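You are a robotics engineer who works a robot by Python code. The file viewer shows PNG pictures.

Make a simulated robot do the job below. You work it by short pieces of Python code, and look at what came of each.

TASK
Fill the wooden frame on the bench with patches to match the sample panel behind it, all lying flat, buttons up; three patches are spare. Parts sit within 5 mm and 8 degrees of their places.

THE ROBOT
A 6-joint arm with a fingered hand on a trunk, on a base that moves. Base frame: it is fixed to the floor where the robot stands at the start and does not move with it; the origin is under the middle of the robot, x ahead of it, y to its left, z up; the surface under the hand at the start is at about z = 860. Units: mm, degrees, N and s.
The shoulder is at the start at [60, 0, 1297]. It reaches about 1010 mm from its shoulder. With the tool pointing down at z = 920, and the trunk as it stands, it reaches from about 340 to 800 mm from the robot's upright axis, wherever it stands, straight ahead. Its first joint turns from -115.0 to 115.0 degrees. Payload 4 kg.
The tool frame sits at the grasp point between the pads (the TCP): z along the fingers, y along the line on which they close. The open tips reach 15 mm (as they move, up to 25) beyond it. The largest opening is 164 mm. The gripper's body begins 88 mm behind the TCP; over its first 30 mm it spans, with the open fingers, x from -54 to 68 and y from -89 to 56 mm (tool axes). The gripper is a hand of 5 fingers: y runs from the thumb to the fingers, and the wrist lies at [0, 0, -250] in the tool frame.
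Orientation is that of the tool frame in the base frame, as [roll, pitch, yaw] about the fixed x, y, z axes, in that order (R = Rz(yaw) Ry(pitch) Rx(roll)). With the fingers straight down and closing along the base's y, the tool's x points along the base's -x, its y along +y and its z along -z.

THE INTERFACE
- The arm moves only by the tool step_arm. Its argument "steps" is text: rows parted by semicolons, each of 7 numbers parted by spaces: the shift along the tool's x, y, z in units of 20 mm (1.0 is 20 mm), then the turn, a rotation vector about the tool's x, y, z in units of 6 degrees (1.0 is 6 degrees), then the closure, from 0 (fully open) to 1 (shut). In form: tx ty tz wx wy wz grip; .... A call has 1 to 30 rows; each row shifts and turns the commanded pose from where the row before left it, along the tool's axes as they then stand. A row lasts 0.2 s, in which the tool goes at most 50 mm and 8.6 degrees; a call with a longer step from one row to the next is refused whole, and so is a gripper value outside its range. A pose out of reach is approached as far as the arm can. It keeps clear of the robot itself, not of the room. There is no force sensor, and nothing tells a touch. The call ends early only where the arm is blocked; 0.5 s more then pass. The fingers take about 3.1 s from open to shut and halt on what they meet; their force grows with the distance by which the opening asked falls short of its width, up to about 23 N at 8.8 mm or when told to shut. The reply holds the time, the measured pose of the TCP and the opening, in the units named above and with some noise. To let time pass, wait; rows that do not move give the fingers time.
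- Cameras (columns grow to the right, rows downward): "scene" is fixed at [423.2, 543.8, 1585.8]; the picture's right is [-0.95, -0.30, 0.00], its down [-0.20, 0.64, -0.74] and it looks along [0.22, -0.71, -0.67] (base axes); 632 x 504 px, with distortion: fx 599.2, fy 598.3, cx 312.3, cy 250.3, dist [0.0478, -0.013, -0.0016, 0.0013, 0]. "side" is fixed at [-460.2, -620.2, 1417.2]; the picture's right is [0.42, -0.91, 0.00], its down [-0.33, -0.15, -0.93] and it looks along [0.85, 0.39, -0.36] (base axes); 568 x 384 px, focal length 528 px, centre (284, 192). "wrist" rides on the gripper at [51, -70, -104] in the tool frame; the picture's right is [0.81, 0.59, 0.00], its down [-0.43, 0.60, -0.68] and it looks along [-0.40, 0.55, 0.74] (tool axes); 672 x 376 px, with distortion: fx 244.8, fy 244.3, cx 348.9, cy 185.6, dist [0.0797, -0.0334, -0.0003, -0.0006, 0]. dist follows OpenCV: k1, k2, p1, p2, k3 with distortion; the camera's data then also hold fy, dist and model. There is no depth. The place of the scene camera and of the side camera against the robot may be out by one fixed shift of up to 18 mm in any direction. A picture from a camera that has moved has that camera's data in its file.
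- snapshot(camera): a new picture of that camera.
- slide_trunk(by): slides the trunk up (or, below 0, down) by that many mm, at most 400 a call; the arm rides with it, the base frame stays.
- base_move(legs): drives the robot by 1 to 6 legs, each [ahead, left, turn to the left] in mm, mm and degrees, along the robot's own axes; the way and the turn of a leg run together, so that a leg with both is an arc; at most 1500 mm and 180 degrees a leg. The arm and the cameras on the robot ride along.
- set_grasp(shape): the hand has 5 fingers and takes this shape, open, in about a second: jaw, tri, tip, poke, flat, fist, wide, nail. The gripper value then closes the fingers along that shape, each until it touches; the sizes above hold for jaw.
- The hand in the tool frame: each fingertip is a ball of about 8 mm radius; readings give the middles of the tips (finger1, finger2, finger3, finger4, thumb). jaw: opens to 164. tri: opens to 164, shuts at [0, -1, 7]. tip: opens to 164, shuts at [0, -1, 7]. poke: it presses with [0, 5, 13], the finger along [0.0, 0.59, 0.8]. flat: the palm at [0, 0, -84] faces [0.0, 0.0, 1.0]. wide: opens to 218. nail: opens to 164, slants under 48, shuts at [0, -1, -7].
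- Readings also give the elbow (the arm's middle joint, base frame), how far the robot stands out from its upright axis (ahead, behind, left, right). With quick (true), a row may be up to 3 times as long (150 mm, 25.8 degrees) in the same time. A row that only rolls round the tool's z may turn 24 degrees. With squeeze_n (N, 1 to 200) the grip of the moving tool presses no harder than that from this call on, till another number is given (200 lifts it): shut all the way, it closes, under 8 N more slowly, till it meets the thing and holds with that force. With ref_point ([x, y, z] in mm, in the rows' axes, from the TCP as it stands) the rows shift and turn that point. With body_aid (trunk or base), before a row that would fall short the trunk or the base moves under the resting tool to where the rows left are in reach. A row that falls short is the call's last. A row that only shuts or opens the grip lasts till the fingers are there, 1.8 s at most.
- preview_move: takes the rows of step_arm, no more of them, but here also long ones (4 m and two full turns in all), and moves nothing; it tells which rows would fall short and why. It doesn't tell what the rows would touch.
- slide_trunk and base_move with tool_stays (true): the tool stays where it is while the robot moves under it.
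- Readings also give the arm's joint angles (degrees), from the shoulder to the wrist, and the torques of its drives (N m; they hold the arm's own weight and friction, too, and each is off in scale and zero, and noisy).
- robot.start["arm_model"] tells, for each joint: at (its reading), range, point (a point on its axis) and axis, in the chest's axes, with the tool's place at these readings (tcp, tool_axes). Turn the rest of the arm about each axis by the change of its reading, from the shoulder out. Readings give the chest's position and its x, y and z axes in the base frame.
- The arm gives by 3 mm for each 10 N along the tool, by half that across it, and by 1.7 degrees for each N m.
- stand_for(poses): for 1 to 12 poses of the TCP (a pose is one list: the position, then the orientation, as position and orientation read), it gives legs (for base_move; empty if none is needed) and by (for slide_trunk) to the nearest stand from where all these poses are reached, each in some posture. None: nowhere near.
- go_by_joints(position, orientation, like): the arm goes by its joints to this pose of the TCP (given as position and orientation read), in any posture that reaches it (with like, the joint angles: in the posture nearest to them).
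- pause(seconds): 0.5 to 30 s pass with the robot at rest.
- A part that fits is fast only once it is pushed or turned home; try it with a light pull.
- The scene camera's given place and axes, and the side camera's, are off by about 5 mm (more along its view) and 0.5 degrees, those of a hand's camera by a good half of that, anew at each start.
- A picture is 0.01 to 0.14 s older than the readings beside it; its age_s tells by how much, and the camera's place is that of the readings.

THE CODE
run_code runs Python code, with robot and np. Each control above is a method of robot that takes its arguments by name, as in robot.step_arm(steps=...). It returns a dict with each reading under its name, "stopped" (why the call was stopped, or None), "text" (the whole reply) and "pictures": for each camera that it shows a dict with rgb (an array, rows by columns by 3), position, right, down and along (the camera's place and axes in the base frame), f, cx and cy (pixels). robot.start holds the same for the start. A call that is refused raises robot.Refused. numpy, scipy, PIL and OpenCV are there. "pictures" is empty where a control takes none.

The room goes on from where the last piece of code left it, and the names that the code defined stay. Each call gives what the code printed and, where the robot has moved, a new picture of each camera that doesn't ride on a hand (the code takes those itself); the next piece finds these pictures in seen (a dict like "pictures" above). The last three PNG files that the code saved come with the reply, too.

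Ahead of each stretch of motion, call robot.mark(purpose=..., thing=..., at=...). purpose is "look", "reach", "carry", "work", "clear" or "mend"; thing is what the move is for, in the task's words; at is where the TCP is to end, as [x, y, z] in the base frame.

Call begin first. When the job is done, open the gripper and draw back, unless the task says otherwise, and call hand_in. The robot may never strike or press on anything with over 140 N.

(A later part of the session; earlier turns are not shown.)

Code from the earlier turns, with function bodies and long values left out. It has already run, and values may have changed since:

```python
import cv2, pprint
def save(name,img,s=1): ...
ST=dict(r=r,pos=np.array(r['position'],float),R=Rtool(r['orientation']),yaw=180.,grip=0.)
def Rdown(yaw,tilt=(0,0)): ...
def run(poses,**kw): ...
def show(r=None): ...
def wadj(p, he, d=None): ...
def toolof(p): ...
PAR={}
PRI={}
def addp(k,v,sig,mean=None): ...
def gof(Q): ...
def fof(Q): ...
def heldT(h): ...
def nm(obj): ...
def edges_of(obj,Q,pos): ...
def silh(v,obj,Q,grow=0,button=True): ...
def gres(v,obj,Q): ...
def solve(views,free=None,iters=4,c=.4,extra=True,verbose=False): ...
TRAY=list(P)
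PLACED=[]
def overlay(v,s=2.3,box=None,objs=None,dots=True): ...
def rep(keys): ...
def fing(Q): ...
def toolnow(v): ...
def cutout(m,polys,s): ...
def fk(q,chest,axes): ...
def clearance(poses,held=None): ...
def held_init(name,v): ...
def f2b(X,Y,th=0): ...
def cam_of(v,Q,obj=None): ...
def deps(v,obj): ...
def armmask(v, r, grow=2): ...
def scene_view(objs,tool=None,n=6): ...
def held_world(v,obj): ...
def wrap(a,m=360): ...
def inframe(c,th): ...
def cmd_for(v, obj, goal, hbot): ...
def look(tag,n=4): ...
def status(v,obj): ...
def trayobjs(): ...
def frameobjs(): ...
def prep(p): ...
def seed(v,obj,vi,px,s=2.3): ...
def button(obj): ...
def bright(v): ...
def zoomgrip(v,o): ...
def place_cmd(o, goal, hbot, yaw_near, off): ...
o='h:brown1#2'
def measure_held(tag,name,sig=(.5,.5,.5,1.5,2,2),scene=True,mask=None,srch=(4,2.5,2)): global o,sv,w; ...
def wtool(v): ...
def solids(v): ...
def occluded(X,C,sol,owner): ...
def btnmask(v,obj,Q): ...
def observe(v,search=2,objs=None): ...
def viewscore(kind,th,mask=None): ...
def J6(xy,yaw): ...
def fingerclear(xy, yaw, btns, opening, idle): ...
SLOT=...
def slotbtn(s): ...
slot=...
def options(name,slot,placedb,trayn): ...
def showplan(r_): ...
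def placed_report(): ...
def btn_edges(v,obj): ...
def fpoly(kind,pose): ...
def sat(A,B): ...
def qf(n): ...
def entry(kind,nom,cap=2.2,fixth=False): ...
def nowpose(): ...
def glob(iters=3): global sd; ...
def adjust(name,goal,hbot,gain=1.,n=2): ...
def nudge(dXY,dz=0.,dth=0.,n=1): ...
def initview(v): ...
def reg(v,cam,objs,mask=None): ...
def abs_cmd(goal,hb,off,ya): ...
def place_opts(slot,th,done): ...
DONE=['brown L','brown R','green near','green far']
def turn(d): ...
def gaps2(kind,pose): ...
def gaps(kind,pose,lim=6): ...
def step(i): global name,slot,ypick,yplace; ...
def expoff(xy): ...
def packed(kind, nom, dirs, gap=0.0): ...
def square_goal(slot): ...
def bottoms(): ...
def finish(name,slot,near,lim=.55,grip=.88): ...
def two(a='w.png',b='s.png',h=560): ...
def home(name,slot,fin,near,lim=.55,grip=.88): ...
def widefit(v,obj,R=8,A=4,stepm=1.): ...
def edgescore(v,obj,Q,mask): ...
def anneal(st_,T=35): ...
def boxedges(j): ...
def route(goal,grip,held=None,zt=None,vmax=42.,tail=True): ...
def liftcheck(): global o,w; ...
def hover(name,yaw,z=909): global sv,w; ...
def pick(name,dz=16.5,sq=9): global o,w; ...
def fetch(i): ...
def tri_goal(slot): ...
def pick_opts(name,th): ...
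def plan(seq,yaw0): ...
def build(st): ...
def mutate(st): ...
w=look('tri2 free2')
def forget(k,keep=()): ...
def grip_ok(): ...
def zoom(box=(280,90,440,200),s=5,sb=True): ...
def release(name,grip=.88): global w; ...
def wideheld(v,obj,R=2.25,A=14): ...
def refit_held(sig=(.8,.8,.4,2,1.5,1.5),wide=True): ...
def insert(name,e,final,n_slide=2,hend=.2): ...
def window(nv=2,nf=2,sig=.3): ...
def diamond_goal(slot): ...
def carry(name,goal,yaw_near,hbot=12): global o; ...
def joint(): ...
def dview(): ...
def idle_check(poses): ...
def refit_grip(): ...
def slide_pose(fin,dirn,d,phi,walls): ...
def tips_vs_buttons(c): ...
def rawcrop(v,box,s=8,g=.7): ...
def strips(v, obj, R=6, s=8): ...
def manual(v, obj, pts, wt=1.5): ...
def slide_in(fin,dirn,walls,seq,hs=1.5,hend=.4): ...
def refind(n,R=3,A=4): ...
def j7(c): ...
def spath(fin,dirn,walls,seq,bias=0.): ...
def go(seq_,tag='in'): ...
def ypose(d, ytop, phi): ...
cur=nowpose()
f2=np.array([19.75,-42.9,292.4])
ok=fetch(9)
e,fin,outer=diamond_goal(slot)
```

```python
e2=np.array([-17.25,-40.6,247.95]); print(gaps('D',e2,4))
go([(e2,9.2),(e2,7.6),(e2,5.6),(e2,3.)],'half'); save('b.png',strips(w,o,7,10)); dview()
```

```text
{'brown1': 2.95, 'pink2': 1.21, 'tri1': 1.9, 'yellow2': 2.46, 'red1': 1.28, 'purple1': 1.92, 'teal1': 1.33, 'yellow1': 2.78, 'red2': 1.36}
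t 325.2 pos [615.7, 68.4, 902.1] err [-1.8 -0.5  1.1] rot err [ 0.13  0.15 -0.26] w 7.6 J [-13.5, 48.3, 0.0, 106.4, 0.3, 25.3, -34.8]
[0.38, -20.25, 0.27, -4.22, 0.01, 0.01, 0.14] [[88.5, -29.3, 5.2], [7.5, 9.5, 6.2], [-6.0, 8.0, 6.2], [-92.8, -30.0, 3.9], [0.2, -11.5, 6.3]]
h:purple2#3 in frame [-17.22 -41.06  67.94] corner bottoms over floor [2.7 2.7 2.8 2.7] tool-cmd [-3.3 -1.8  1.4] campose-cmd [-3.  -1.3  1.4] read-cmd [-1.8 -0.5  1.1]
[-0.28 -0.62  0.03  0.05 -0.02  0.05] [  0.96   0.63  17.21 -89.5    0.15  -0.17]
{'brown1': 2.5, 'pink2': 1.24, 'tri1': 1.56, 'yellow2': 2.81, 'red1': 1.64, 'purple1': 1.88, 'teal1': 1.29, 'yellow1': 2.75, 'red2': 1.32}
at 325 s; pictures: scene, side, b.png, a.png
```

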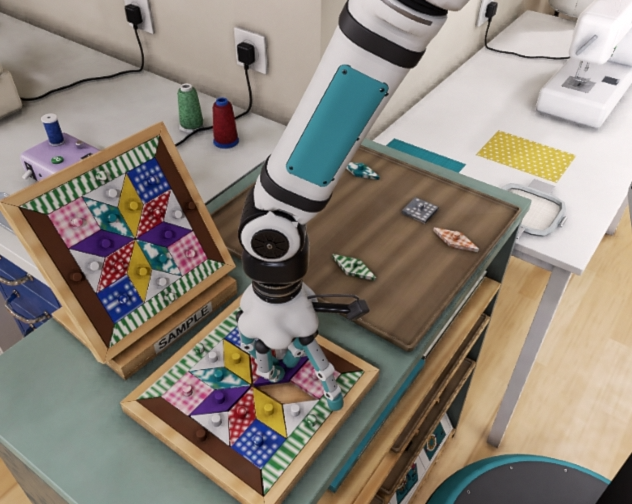

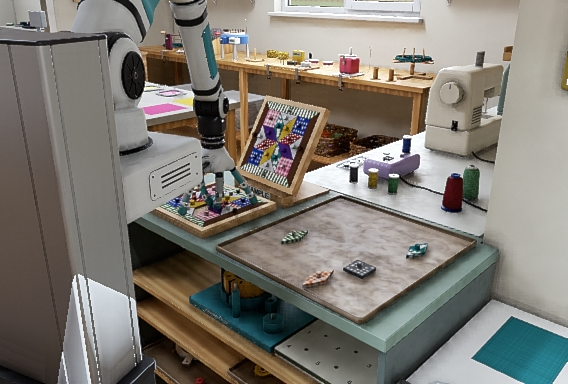

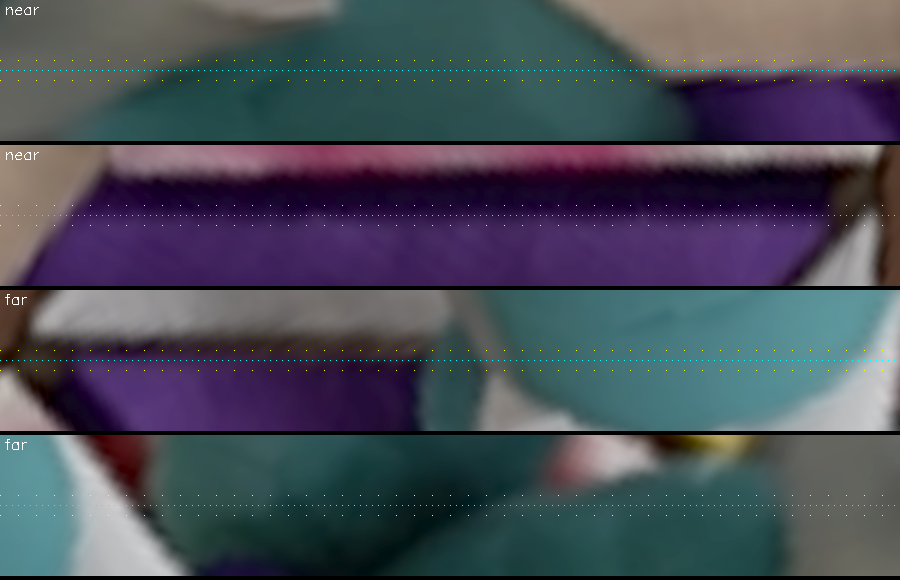

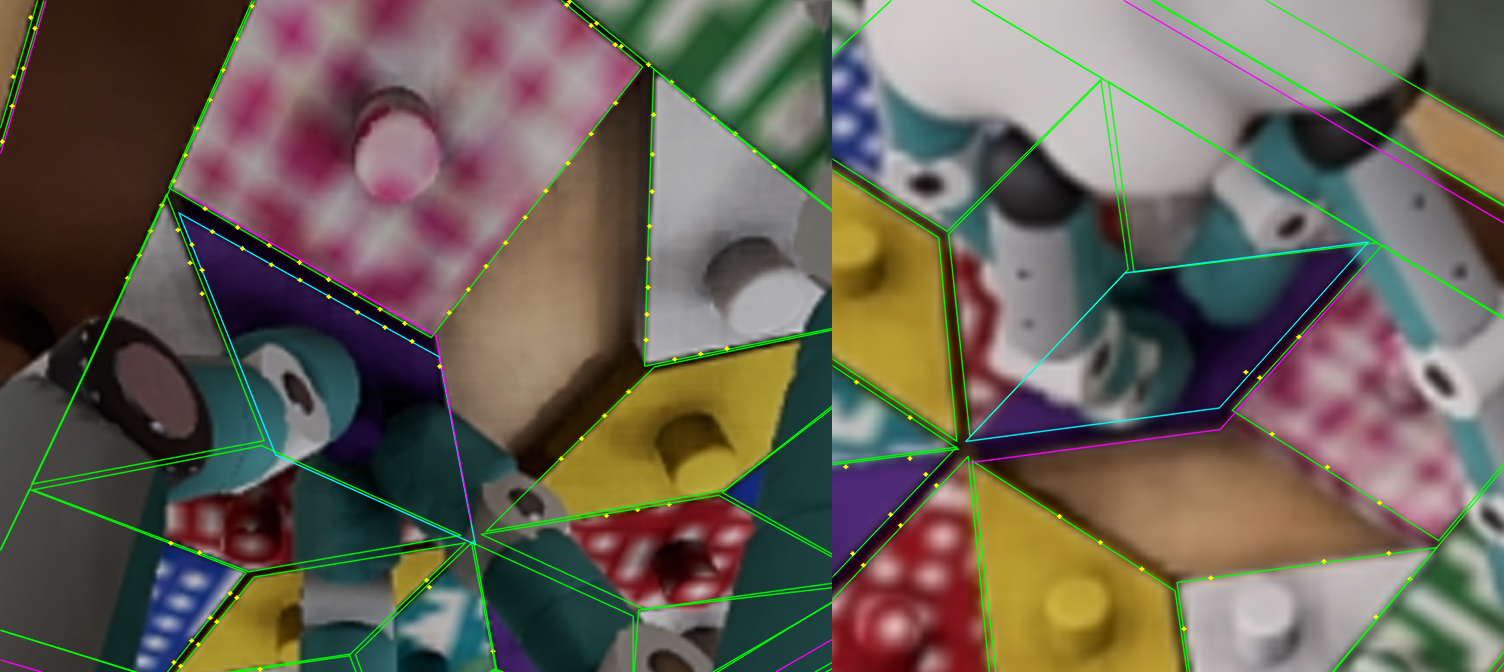

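```python
cur=nowpose(); cur[2]+=180; f2=np.array([-15.8,-44.0,247.6]); print(gaps('D',f2,4))
go([(cur*.65+f2*.35,1.8),(cur*.3+f2*.7,1.3),(f2,1.),(f2,0.2)]); save('b.png',strips(w,o,7,10)); dview()
```

```text
{'brown1': -0.34, 'pink2': 2.68, 'tri1': -1.27, 'purple1': 2.54, 'teal1': 3.94, 'yellow1': 2.72, 'red2': -0.32}
t 326.3 pos [614.7, 64.5, 899.7] err [-3.2 -1.2  1.2] rot err [0.14 0.01 0.07] w 7.6 J [-13.2, 48.5, 0.0, 106.3, 0.3, 25.0, -35.2]
[0.69, -20.33, -0.02, -4.41, -0.08, 0.02, 0.1] [[88.5, -29.3, 5.2], [7.5, 9.5, 6.2], [-6.0, 8.0, 6.2], [-92.8, -30.0, 3.9], [0.2, -11.5, 6.3]]
h:purple2#4 in frame [-15.79 -43.79  67.63] corner bottoms over floor [0.7 0.6 0.5 0.6] tool-cmd [-3.3 -1.7  1.8] campose-cmd [-4.1 -0.7  2.3] read-cmd [-3.2 -1.2  1.2]
[ 0.75 -0.88 -0.52 -0.02 -0.02  0.  ] [  0.97   0.71  17.2  -89.82   0.04  -0.06]
{'brown1': -0.14, 'pink2': 2.69, 'tri1': -1.15, 'yellow2': 5.97, 'red1': 4.8, 'purple1': 2.38, 'teal1': 3.72, 'yellow1': 2.57, 'red2': -0.32}
at 326 s; pictures: scene, side, b.png, a.png
```

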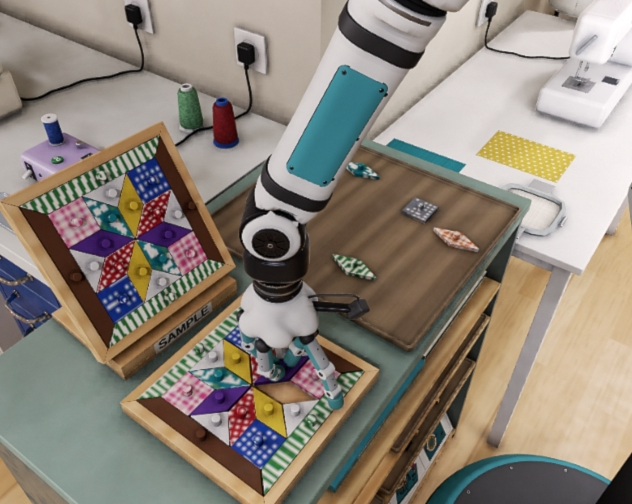

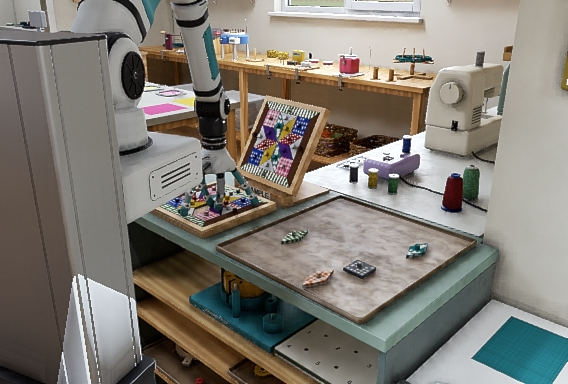

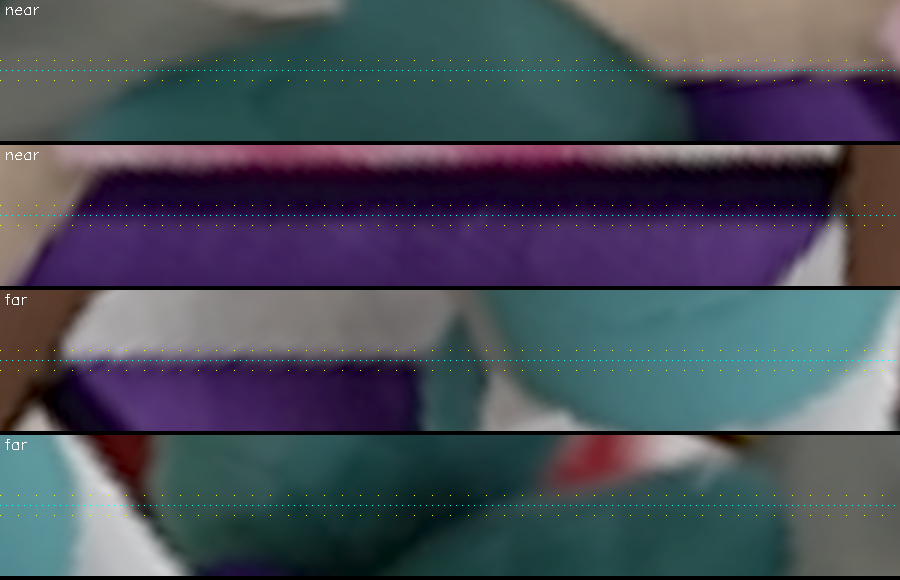

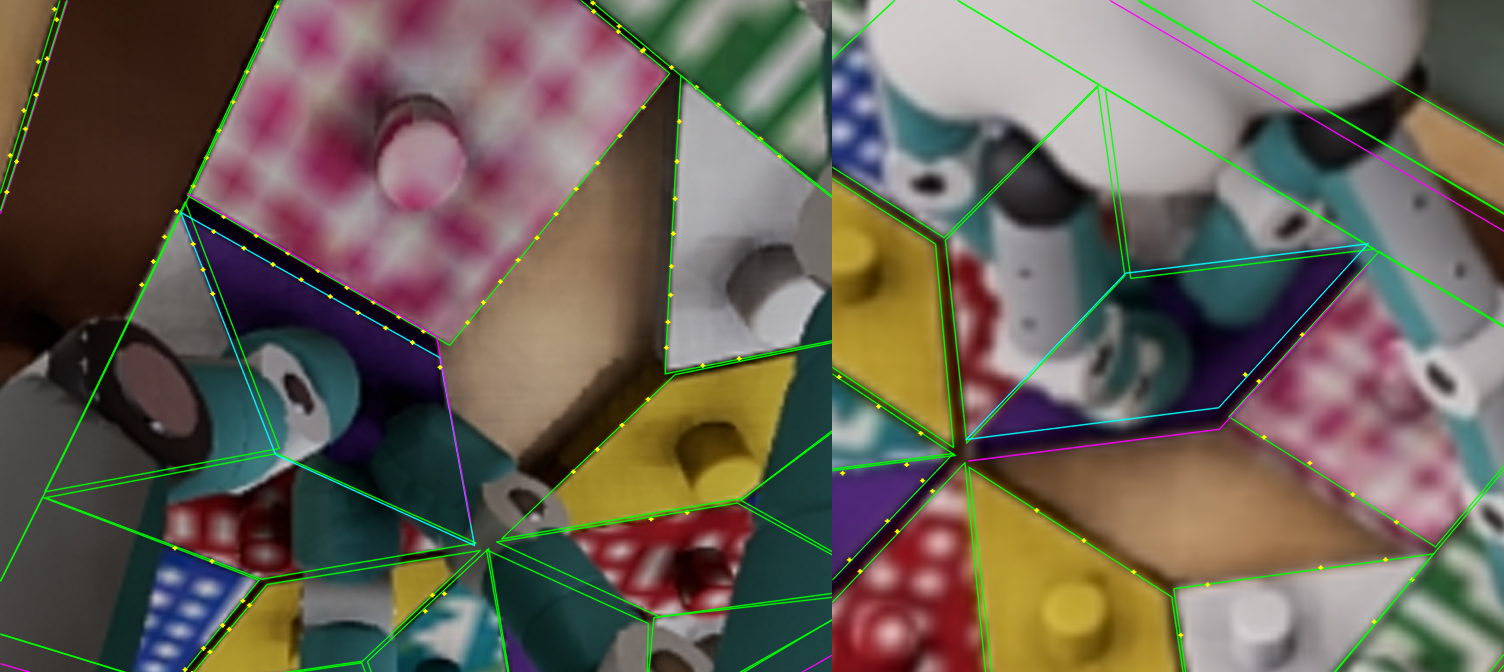

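```python
forget('q:tri1'); PAR['q:tri1']=np.array(f2b(1.8,-74.2,0.)); PRI['q:tri1']=(PAR['q:tri1'].copy(),np.array([1,.3,.5]))
release(name); DONE.append(slot); window(); print(gaps('D',qf(name)))
PRI['q:tri1']=(PAR['q:tri1'].copy(),np.array([.7,.5,.5]))
ok=fetch(10); print(ok)
if name not in TRAY: refit_grip(); save('a.png',overlay(w,5,(260,40,460,240))); save('b.png',strips(w,o,7,10))
for n in PLACED[8:]: print(n,np.round(qf(n),2))
```

```text
open 20.9 [19.2 17.3 18.1] [0.21, -19.85, -0.08, -4.3, 0.01, -0.05, 0.12]
purple2 lies at [-15.64 -43.93  67.68]
{'brown1': -0.29, 'pink2': 2.83, 'tri1': -0.29, 'red1': 4.97, 'purple1': 2.55, 'teal1': 3.85, 'yellow1': 2.58, 'red2': -0.43, 'purple2': -34.81}
teal2 teal 202 124.7 148.2
route rows 17 clear 60.5 pull (0, 0.5)
t 332.8 pos [624.2, -451.4, 908.3] err [-4.5 -1.4  1.7] rot err [-0.03 -0.14  0.  ] w 30.7 J [39.1, 61.9, 0.0, 75.1, 0.2, 42.8, -73.8]
wide [8.7 0.  0.  0. ] [8.1 1.  0.  0. ]
patch moved by fit [ 0.05 -0.03 -0.31] n 25 tool-cmd [-6.1 -1.1  3.3]
last placed purple2 [-15.65 -43.93  67.69]
width 17.4
t 336.9 pos [627.7, -448.3, 888.6] err [-5.4 -0.9  2.7] rot err [-0.03 -0.14  0.  ] w 14.9 J [38.7, 64.4, 0.0, 73.5, 0.2, 41.8, -73.4]
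[0.61, -23.4, -0.11, -5.52, 0.06, 0.08, 0.06] [[100.5, -32.8, -0.4], [9.7, 11.9, 4.9], [-3.8, 6.2, 4.9], [-100.1, -32.8, -0.8], [0.7, -14.4, 5.0]]
tool-cmd [-5.2 -0.9  3.1] held [   0.44   -1.1    16.4  -145.08    0.      0.  ]
held fit [   2.03   -0.63   16.48 -143.77   -0.      0.01]
check the grip [ 2.03485322 -0.63124676] [14.68967734  8.98395483 13.83330759]
False
held refit [   3.79   -1.96   16.53 -145.54    0.04    0.02]
tri2 [74.5   0.44 90.05]
tri3 [  0.11  73.79 178.02]
tri4 [-74.58   0.06 -89.77]
tri1 [  1.78 -74.28  -0.  ]
yellow2 [-45.    19.28 -21.64]
red1 [-18.92  44.1  112.71]
purple1 [19.04 43.92 67.62]
teal1 [43.23 19.26 22.28]
yellow1 [ 44.6  -16.73 -22.67]
red2 [ 19.02 -43.33 113.01]
purple2 [-15.65 -43.93  67.69]
at 337 s; pictures: scene, side, g.png, a.png, b.png
```

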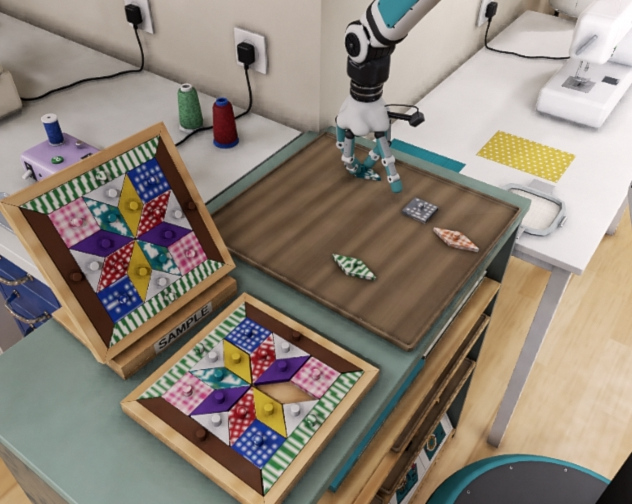

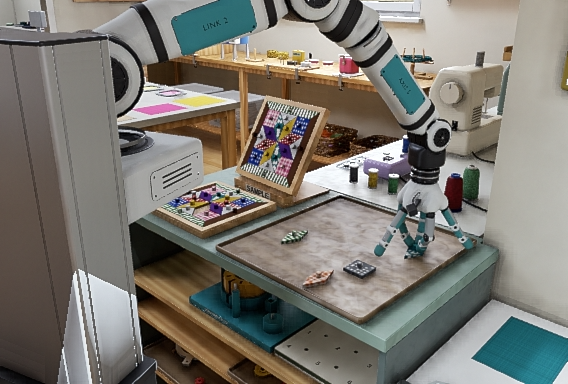

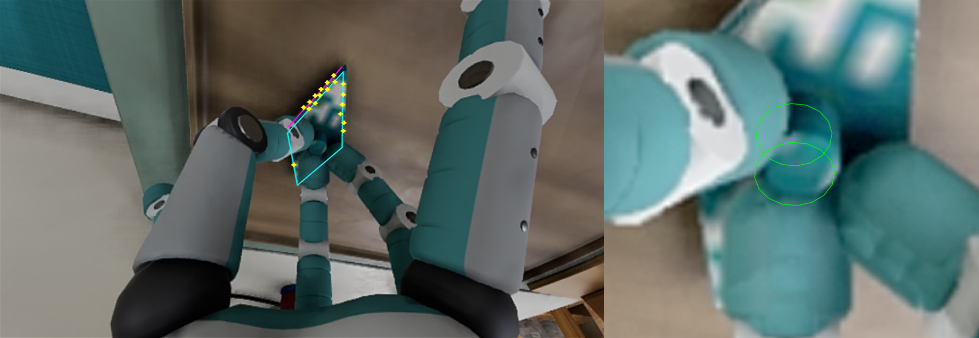

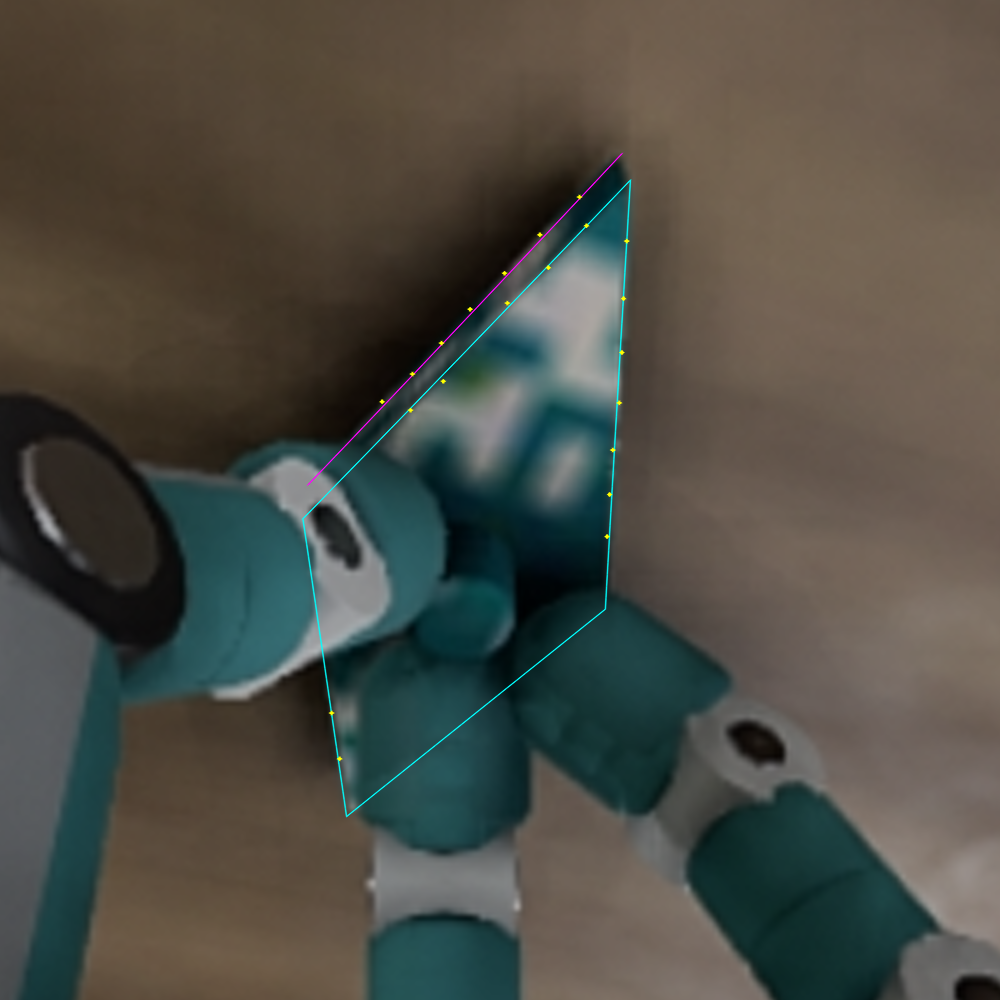

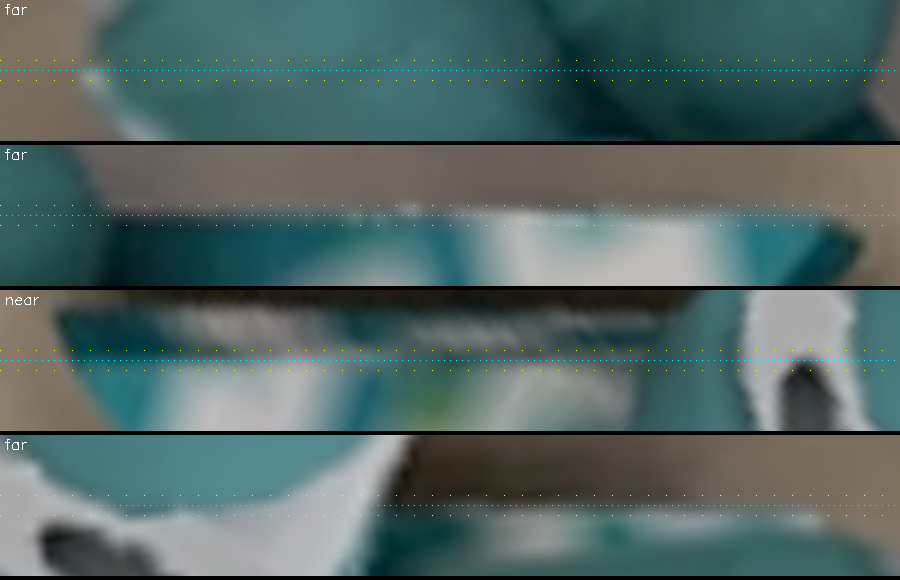

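```python
e=entry('D',SLOT[slot][1],cap=2.5); print(SLOT[slot],np.round(e,2),gaps('D',e,5))
for yp in (yplace,):
    c=place_cmd(o,e,.3,yp,expoff(f2b(*e))+[0,0,.7]); print(np.round(c,1),round(j7(c)),tips_vs_buttons(c),clearance([c],('D',PAR[o]))[0])
```

```text
('D', (np.float64(-43.976665747537254), np.float64(-18.21573138057827), 202.5)) [-41.7  -17.45 202.54] {'green1': 2.31, 'pink2': 1.58, 'tri4': 1.64, 'yellow2': 1.87, 'red1': 2.17, 'purple1': 1.89, 'teal1': 2.04, 'yellow1': 2.23, 'red2': 1.69, 'purple2': 2.23}
[605.2  99.1 897.1 148.9] -41 [(39.4, 'green1', 899.8), (1.2, 'blue1', 900.2)] 70.3
at 337 s; pictures: none, as the robot has not moved
```

```python
def travel_check(c):
    R=Rdown(c[3]); off=expoff(c[:2])+[0,0,.7]; out=[]
    for t in ((89,-29,5),(93,-30,3),(97,-31.5,1),(101,-33,-1.5),(107,-35,-6),(113,-37,-10)):
        row=[]
        for sg in (1,-1):
            p=np.array(c[:3])+off+R@np.array([sg*t[0],t[1],t[2]])
            def dd(n):
                r=np.linalg.norm(button('q:'+n)[:2]-p[:2]); return np.hypot(max(r-6,0),max(p[2]-892.6,0))-8
            row.append(min((round(float(dd(n)),1),n) for n in PLACED))
        out.append(row)
    return out
for yp in (yplace,yplace-180):
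    c=place_cmd(o,e,.3,yp,expoff(f2b(*e))+[0,0,.7]); print(np.round(c,1),round(j7(c)),clearance([c],('D',PAR[o]))[0]); print(travel_check(c))
```

```text
[605.2  99.1 897.1 148.9] -41 70.3
[[(28.2, 'green1'), (4.3, 'blue1')], [(31.7, 'green1'), (1.6, 'blue1')], [(35.8, 'green1'), (0.6, 'blue1')], [(40.1, 'green1'), (1.6, 'blue1')], [(46.7, 'green1'), (5.9, 'blue1')], [(53.4, 'green1'), (11.1, 'blue1')]]
[596.6  99.6 897.1 -31.1] 139 67.4
[[(-4.8, 'yellow1'), (26.9, 'green1')], [(-1.9, 'yellow1'), (31.0, 'green1')], [(2.1, 'yellow1'), (35.4, 'green1')], [(3.5, 'tri2'), (39.9, 'green1')], [(5.1, 'tri2'), (47.0, 'green1')], [(8.8, 'tri2'), (54.0, 'green1')]]
at 337 s; pictures: none, as the robot has not moved
```

```python
carry(name,e+[.5,1.0,0],yplace,11.); save('b.png',strips(w,o,7,10)); dview(); e=entry('D',SLOT[slot][1],cap=2.5); print(np.round(e,2),gaps('D',e,5))
```

```text
route rows 20 clear 64.6 pull (0, 0.5)
t 342.7 pos [604.0, 100.3, 910.1] err [-2.   0.4  2.3] rot err [-0.17  0.1  -0.49] w 12.5 J [-17.5, 47.0, 0.0, 107.3, -0.1, 25.8, -40.8]
[[98.4, -30.5, 0.8], [9.3, 10.6, 5.0], [-3.0, 5.7, 5.7], [-97.4, -31.9, -0.1], [0.7, -14.4, 5.0]]
h:teal2#2 in frame [-42.88 -17.68  23.38] corner bottoms over floor [11.3 11.3 11.8 11.7] tool-cmd [-3.6 -1.3  2.7] campose-cmd [-2.5 -1.1  2.9] read-cmd [-2.   0.4  2.3]
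[-1.05 -0.29 -0.14  0.05  0.    0.02] [   4.37   -2.35   16.46 -144.38    0.52   -0.05]
wide [(np.float64(8.06), [0.0, 0.0, 0.0]), (np.float64(7.89), [0.0, -0.8, -1.0])]
h:teal2#2 in frame [-43.05 -17.79  23.32] corner bottoms over floor [11.2 11.2 12.  11.9] tool-cmd [-3.6 -1.3  2.7] campose-cmd [-2.5 -1.1  2.9] read-cmd [-2.   0.4  2.3]
[   4.51   -2.5    16.4  -144.43    0.98   -0.18] 20 {'green1': 1.19, 'pink2': 0.67, 'tri4': 0.98, 'yellow2': 2.29, 'red1': 1.94, 'purple1': 3.02, 'teal1': 1.82, 'yellow1': 3.2, 'red2': 2.99, 'purple2': 2.98}
h:teal2#2 in frame [-43.06 -17.79  23.34] corner bottoms over floor [11.2 11.3 12.  11.9] tool-cmd [-3.6 -1.3  2.8] campose-cmd [-2.5 -1.1  2.9] read-cmd [-2.   0.4  2.3]
{'green1': 1.25, 'pink2': 0.66, 'tri4': 0.97, 'yellow2': 2.3, 'red1': 1.94, 'purple1': 3.04, 'teal1': 1.83, 'yellow1': 3.21, 'red2': 3.02, 'purple2': 3.0}
[-41.68 -17.44 202.54] {'green1': 2.38, 'pink2': 1.59, 'tri4': 1.64, 'yellow2': 1.88, 'red1': 2.18, 'purple1': 1.9, 'teal1': 2.06, 'yellow1': 2.22, 'red2': 1.69, 'purple2': 2.23}
at 343 s; pictures: scene, side, b.png, a.png
```

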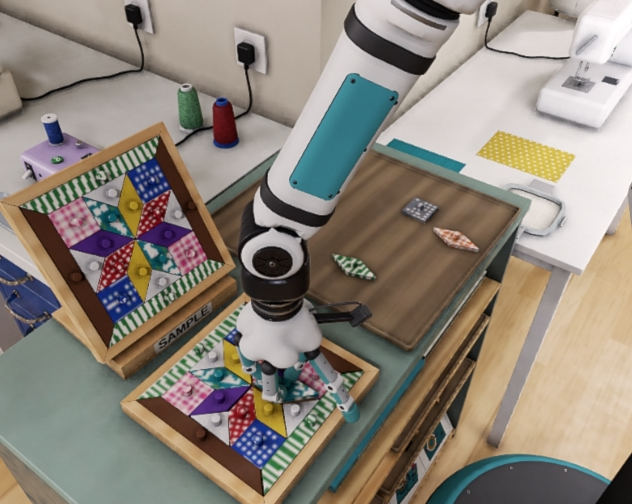

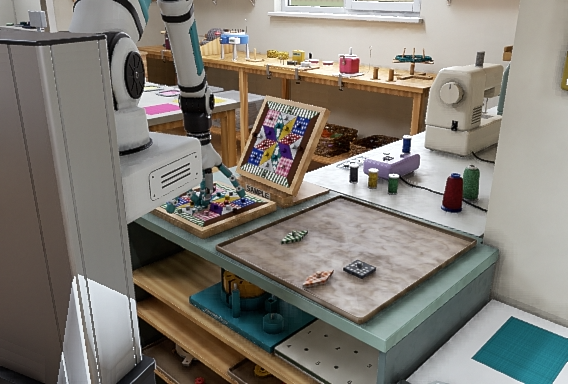

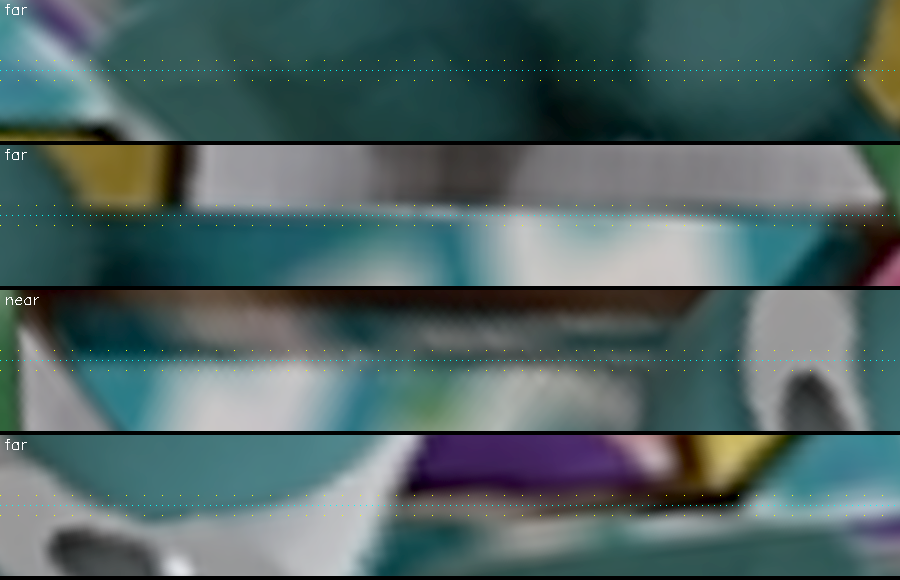

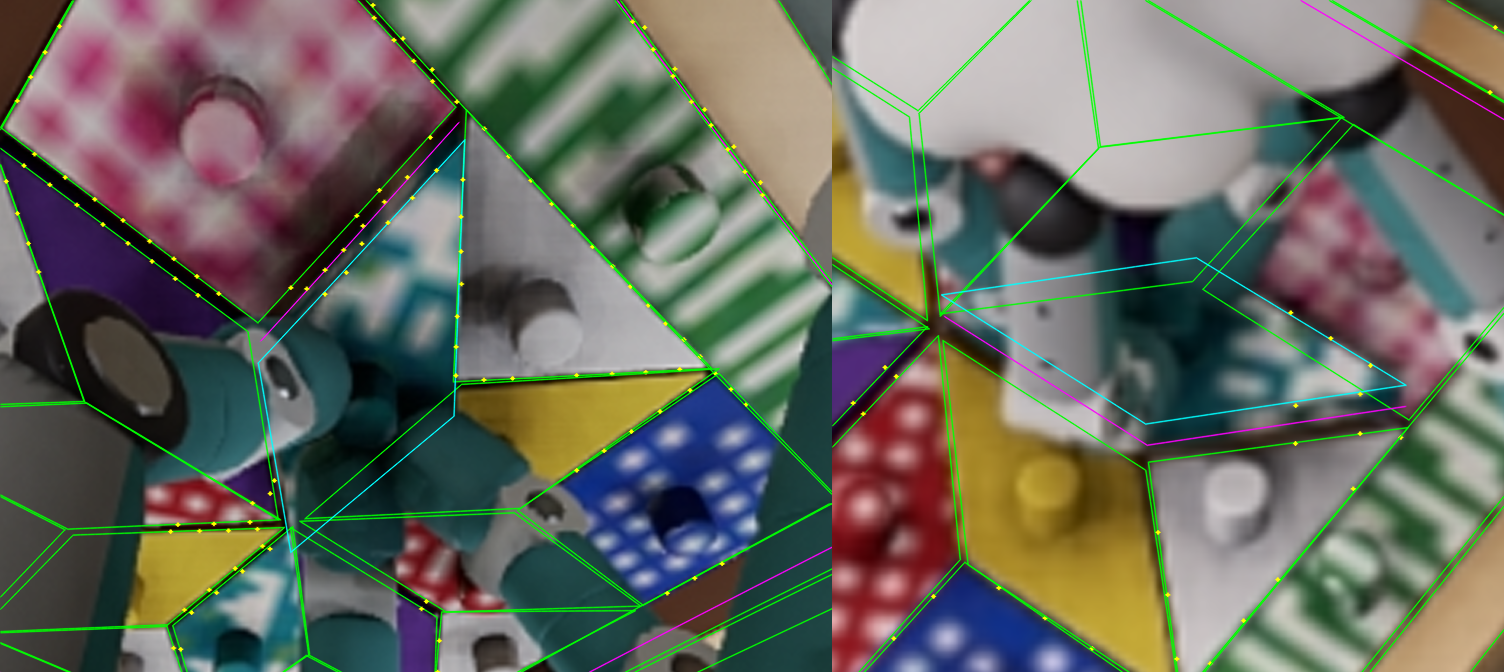

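```python
e2=np.array([-41.55,-17.15,202.55])
go([(e2,10.6),(e2,9.),(e2,7.4),(e2,5.4),(e2,3.2)],'half'); save('b.png',strips(w,o,7,10)); dview()
```

```text
t 343.9 pos [605.2, 99.8, 901.8] err [-2.4 -0.1  2.4] rot err [-0.16 -0.25 -0.31] w 12.5 J [-17.4, 48.1, 0.0, 106.9, -0.2, 24.6, -40.3]
[0.13, -20.36, -0.16, -4.01, -0.02, -0.07, 0.12] [[98.4, -30.5, 0.8], [9.3, 10.6, 5.0], [-3.9, 5.2, 5.8], [-97.4, -31.9, -0.1], [0.7, -14.4, 5.0]]
h:teal2#3 in frame [-41.02 -17.    20.95] corner bottoms over floor [3.  2.8 2.9 3.1] tool-cmd [-3.3 -1.6  2.5] campose-cmd [-2.8 -1.   3. ] read-cmd [-2.4 -0.1  2.4]
[-0.54 -0.59 -0.54  0.01 -0.03  0.02] [   4.49   -2.2    16.34 -146.31    0.51    0.07]
{'green1': 2.58, 'pink2': 1.96, 'tri4': 0.64, 'yellow2': 1.26, 'red1': 2.83, 'purple1': 2.63, 'teal1': 2.77, 'yellow1': 1.94, 'red2': 0.4, 'purple2': 0.94}
at 344 s; pictures: scene, side, b.png, a.png
```

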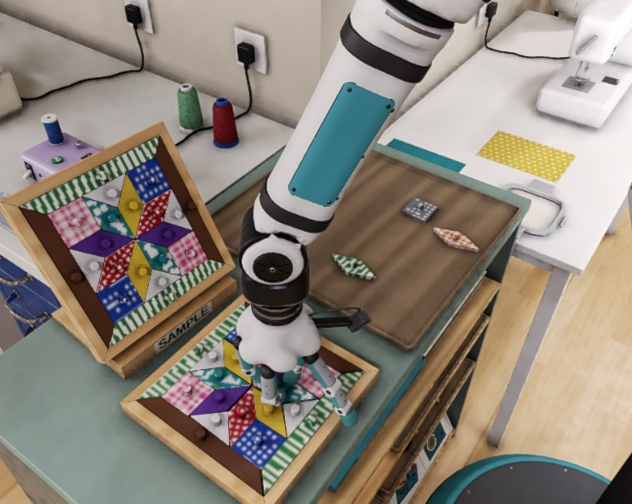

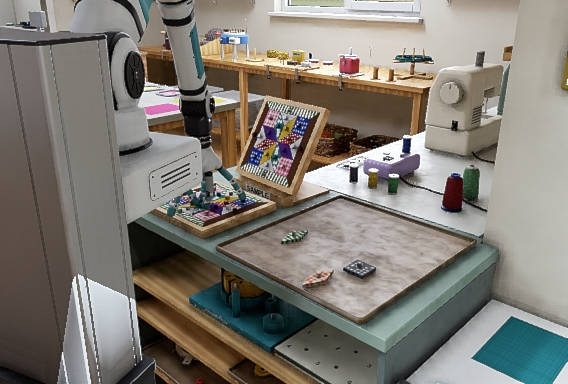

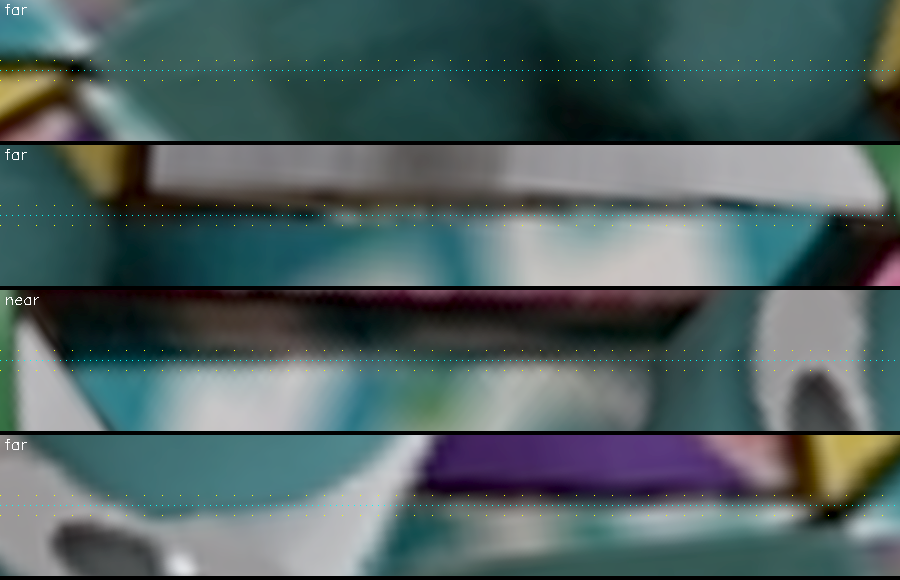

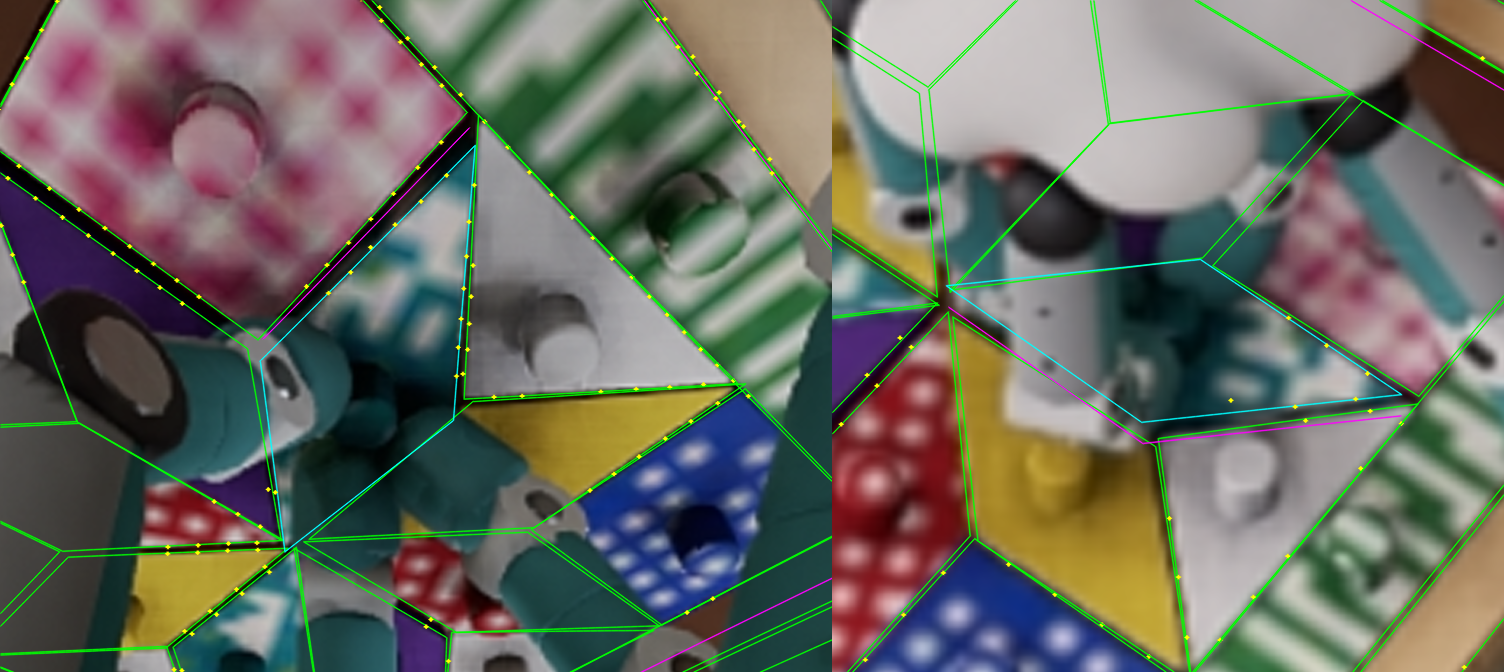

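```python
cur=nowpose(); cur[2]+=180; f2=np.array([-42.7,-17.9,202.4]); print(gaps('D',f2,4))
go([(cur*.5+f2*.5,2.),(f2,1.2),(f2,.6)]); save('b.png',strips(w,o,7,10)); dview()
```

```text
{'green1': 1.32, 'pink2': 1.2, 'tri4': 1.14, 'yellow2': 2.31, 'red1': 2.74, 'purple1': 2.46, 'teal1': 2.62, 'yellow1': 3.31, 'red2': 1.99, 'purple2': 2.53}
t 344.9 pos [603.3, 98.9, 900.1] err [-2.4 -0.8  3.1] rot err [-0.14 -0.04 -0.25] w 12.5 J [-17.5, 48.4, 0.0, 107.0, -0.4, 24.4, -41.5]
[0.07, -20.27, -0.03, -4.41, -0.01, 0.0, 0.16] [[96.9, -31.2, 1.5], [9.3, 10.6, 5.0], [-3.1, 4.5, 5.7], [-97.7, -32.3, 1.1], [0.7, -14.4, 5.0]]
h:teal2#4 in frame [-43.13 -18.09  22.48] corner bottoms over floor [0.6 0.4 0.5 0.6] tool-cmd [-3.7 -1.7  2.4] campose-cmd [-3.  -2.2  3. ] read-cmd [-2.4 -0.8  3.1]
[-0.64  0.39 -0.6   0.04  0.    0.04] [   4.63   -2.09   16.31 -146.25    0.23    0.06]
{'green1': 0.92, 'pink2': 0.98, 'tri4': 1.02, 'yellow2': 2.5, 'red1': 2.87, 'purple1': 2.85, 'teal1': 2.75, 'yellow1': 3.72, 'red2': 2.38, 'purple2': 2.76}
at 345 s; pictures: scene, side, b.png, a.png
```

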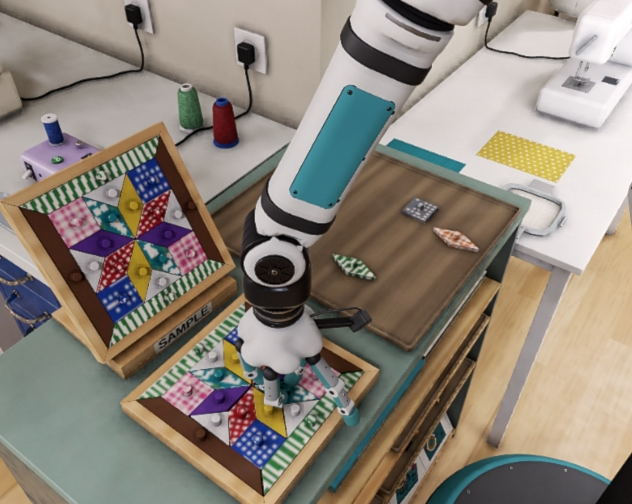

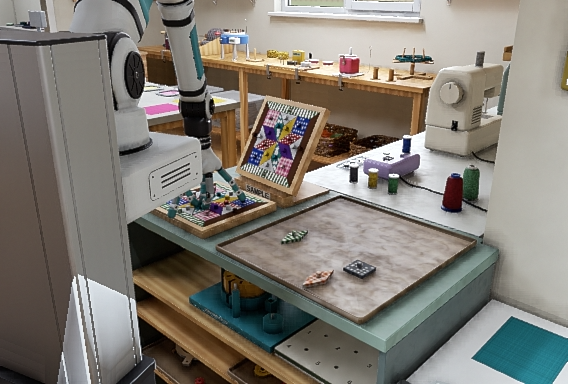

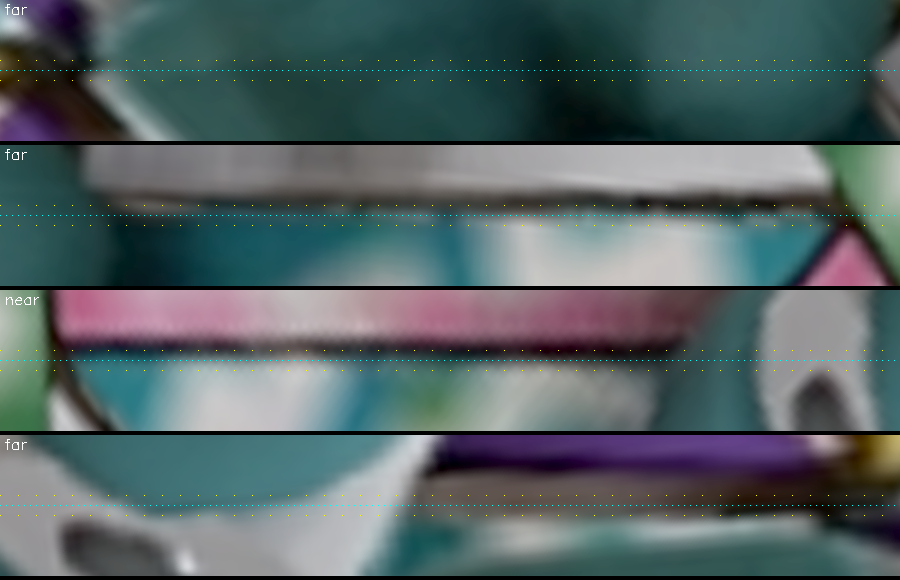

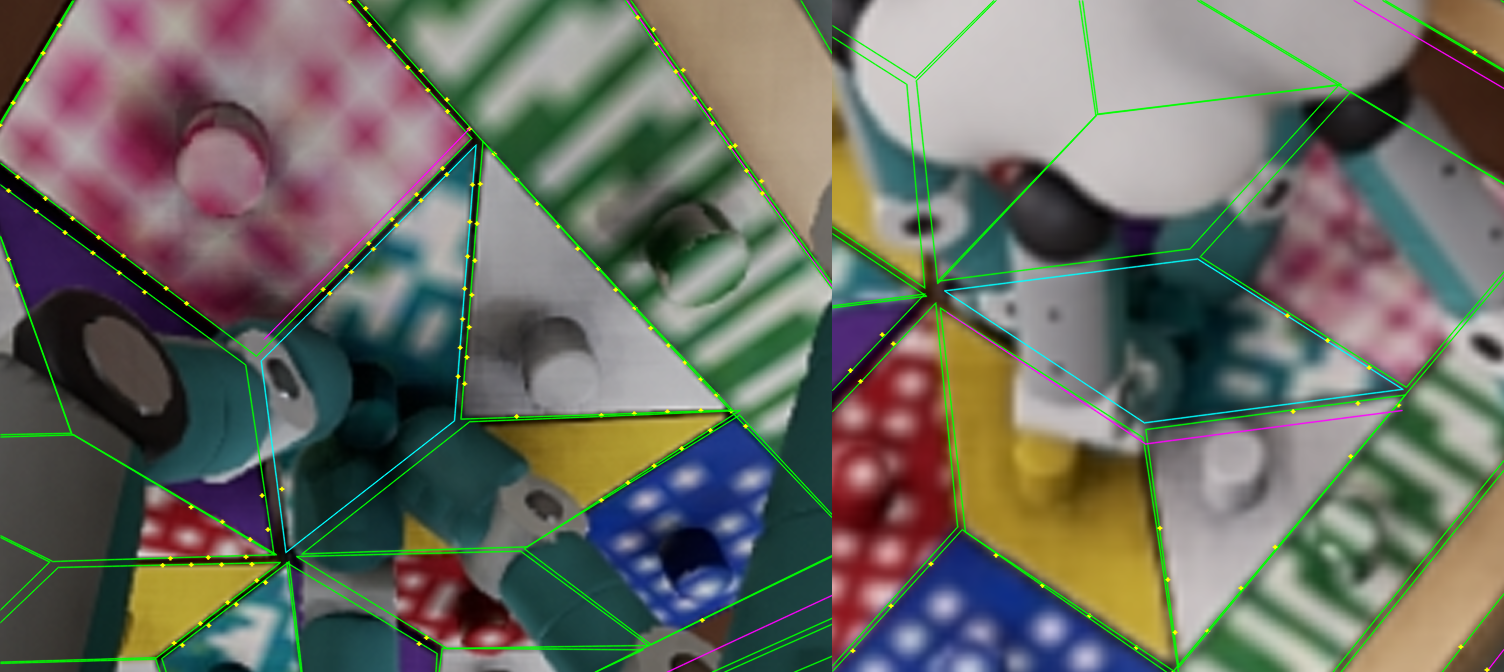

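```python
release(name); DONE.append(slot); window(); print(gaps('D',qf(name)))
p0=ST['pos'].copy(); y=ST['yaw']
robot.mark(purpose='clear',thing='the filled frame',at=[530,-10,1050])
pl=[[p0[0],p0[1],p0[2]+dz,y,g] for dz,g in ((5,.88),(16,.88),(34,.84),(58,.78),(82,.72),(98,.68))]
print(clearance(pl)); run(pl); show()
w=look('final up'); save('w.png',cv2.resize(w['rgb'],None,fx=2,fy=2,interpolation=cv2.INTER_CUBIC))
```

```text
open 17.5 [16.  11.1 15.6] [0.5, -19.84, -0.09, -4.31, 0.0, -0.04, 0.11]
teal2 lies at [-43.24 -17.68  22.58]
{'green1': 0.84, 'pink2': 1.32, 'tri4': 0.73, 'yellow2': 2.11, 'red1': 2.39, 'purple1': 2.99, 'teal1': 2.28, 'yellow1': 3.49, 'red2': 2.66, 'purple2': 3.2, 'teal2': -34.81}
(70.3, 'box', 2, 'sphere', 18, array([606., 100., 902., 150.]))
t 348.1 pos [602.7, 97.7, 998.0] err [-3. -2.  3.] rot err [-0.1  -0.17 -0.25] w 49.4 J [-17.4, 35.2, 0.0, 110.9, -0.3, 33.6, -41.7]
at 348 s; pictures: scene, side, w.png
```

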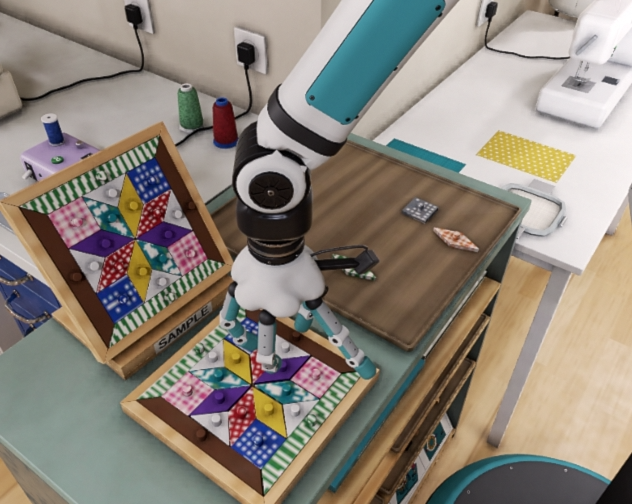

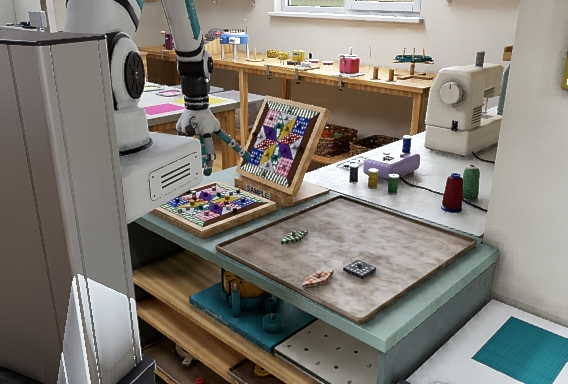

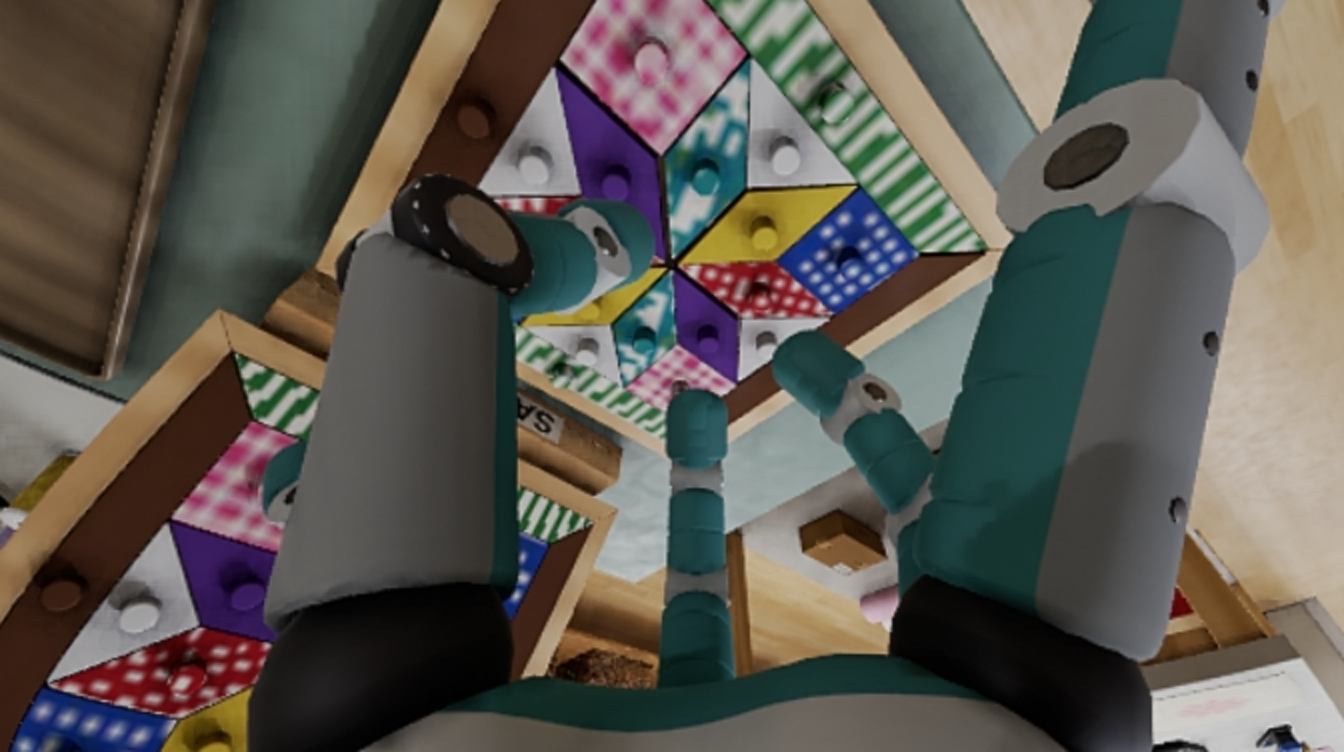

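```python
p0=ST['pos'].copy(); g=np.array([535,-20,1055.]); n=9; pl=[]
for k in range(1,n+1):
    t=k/n; s=t*t*(3-2*t)*.5+t*.5; p=p0+(g-p0)*np.array([s,s,1-(1-t)**2]); pl.append([*p,y,max(0,.68-.085*k)])
print(clearance(pl)); run(pl+[pl[-1]]); show()
sv=scene_view(frameobjs()+trayobjs()); 
save('a.png',rawcrop(sv,(0,110,390,504),3,1.))
```

```text
(114.8, 'box', 1, 'sphere', 18, array([ 601.,   91., 1008.,  150.]))
t 350.6 pos [531.5, -19.5, 1056.6] err [-3.5  0.5  1.6] rot err [-0.14 -0.04 -0.25] w 120.8 J [-4.1, 17.5, 0.0, 128.6, -0.2, 33.6, -55.1]
(p, z, x0, x1, y0, y1, s=3, grid=50)
at 351 s; pictures: scene, side, a.png
```

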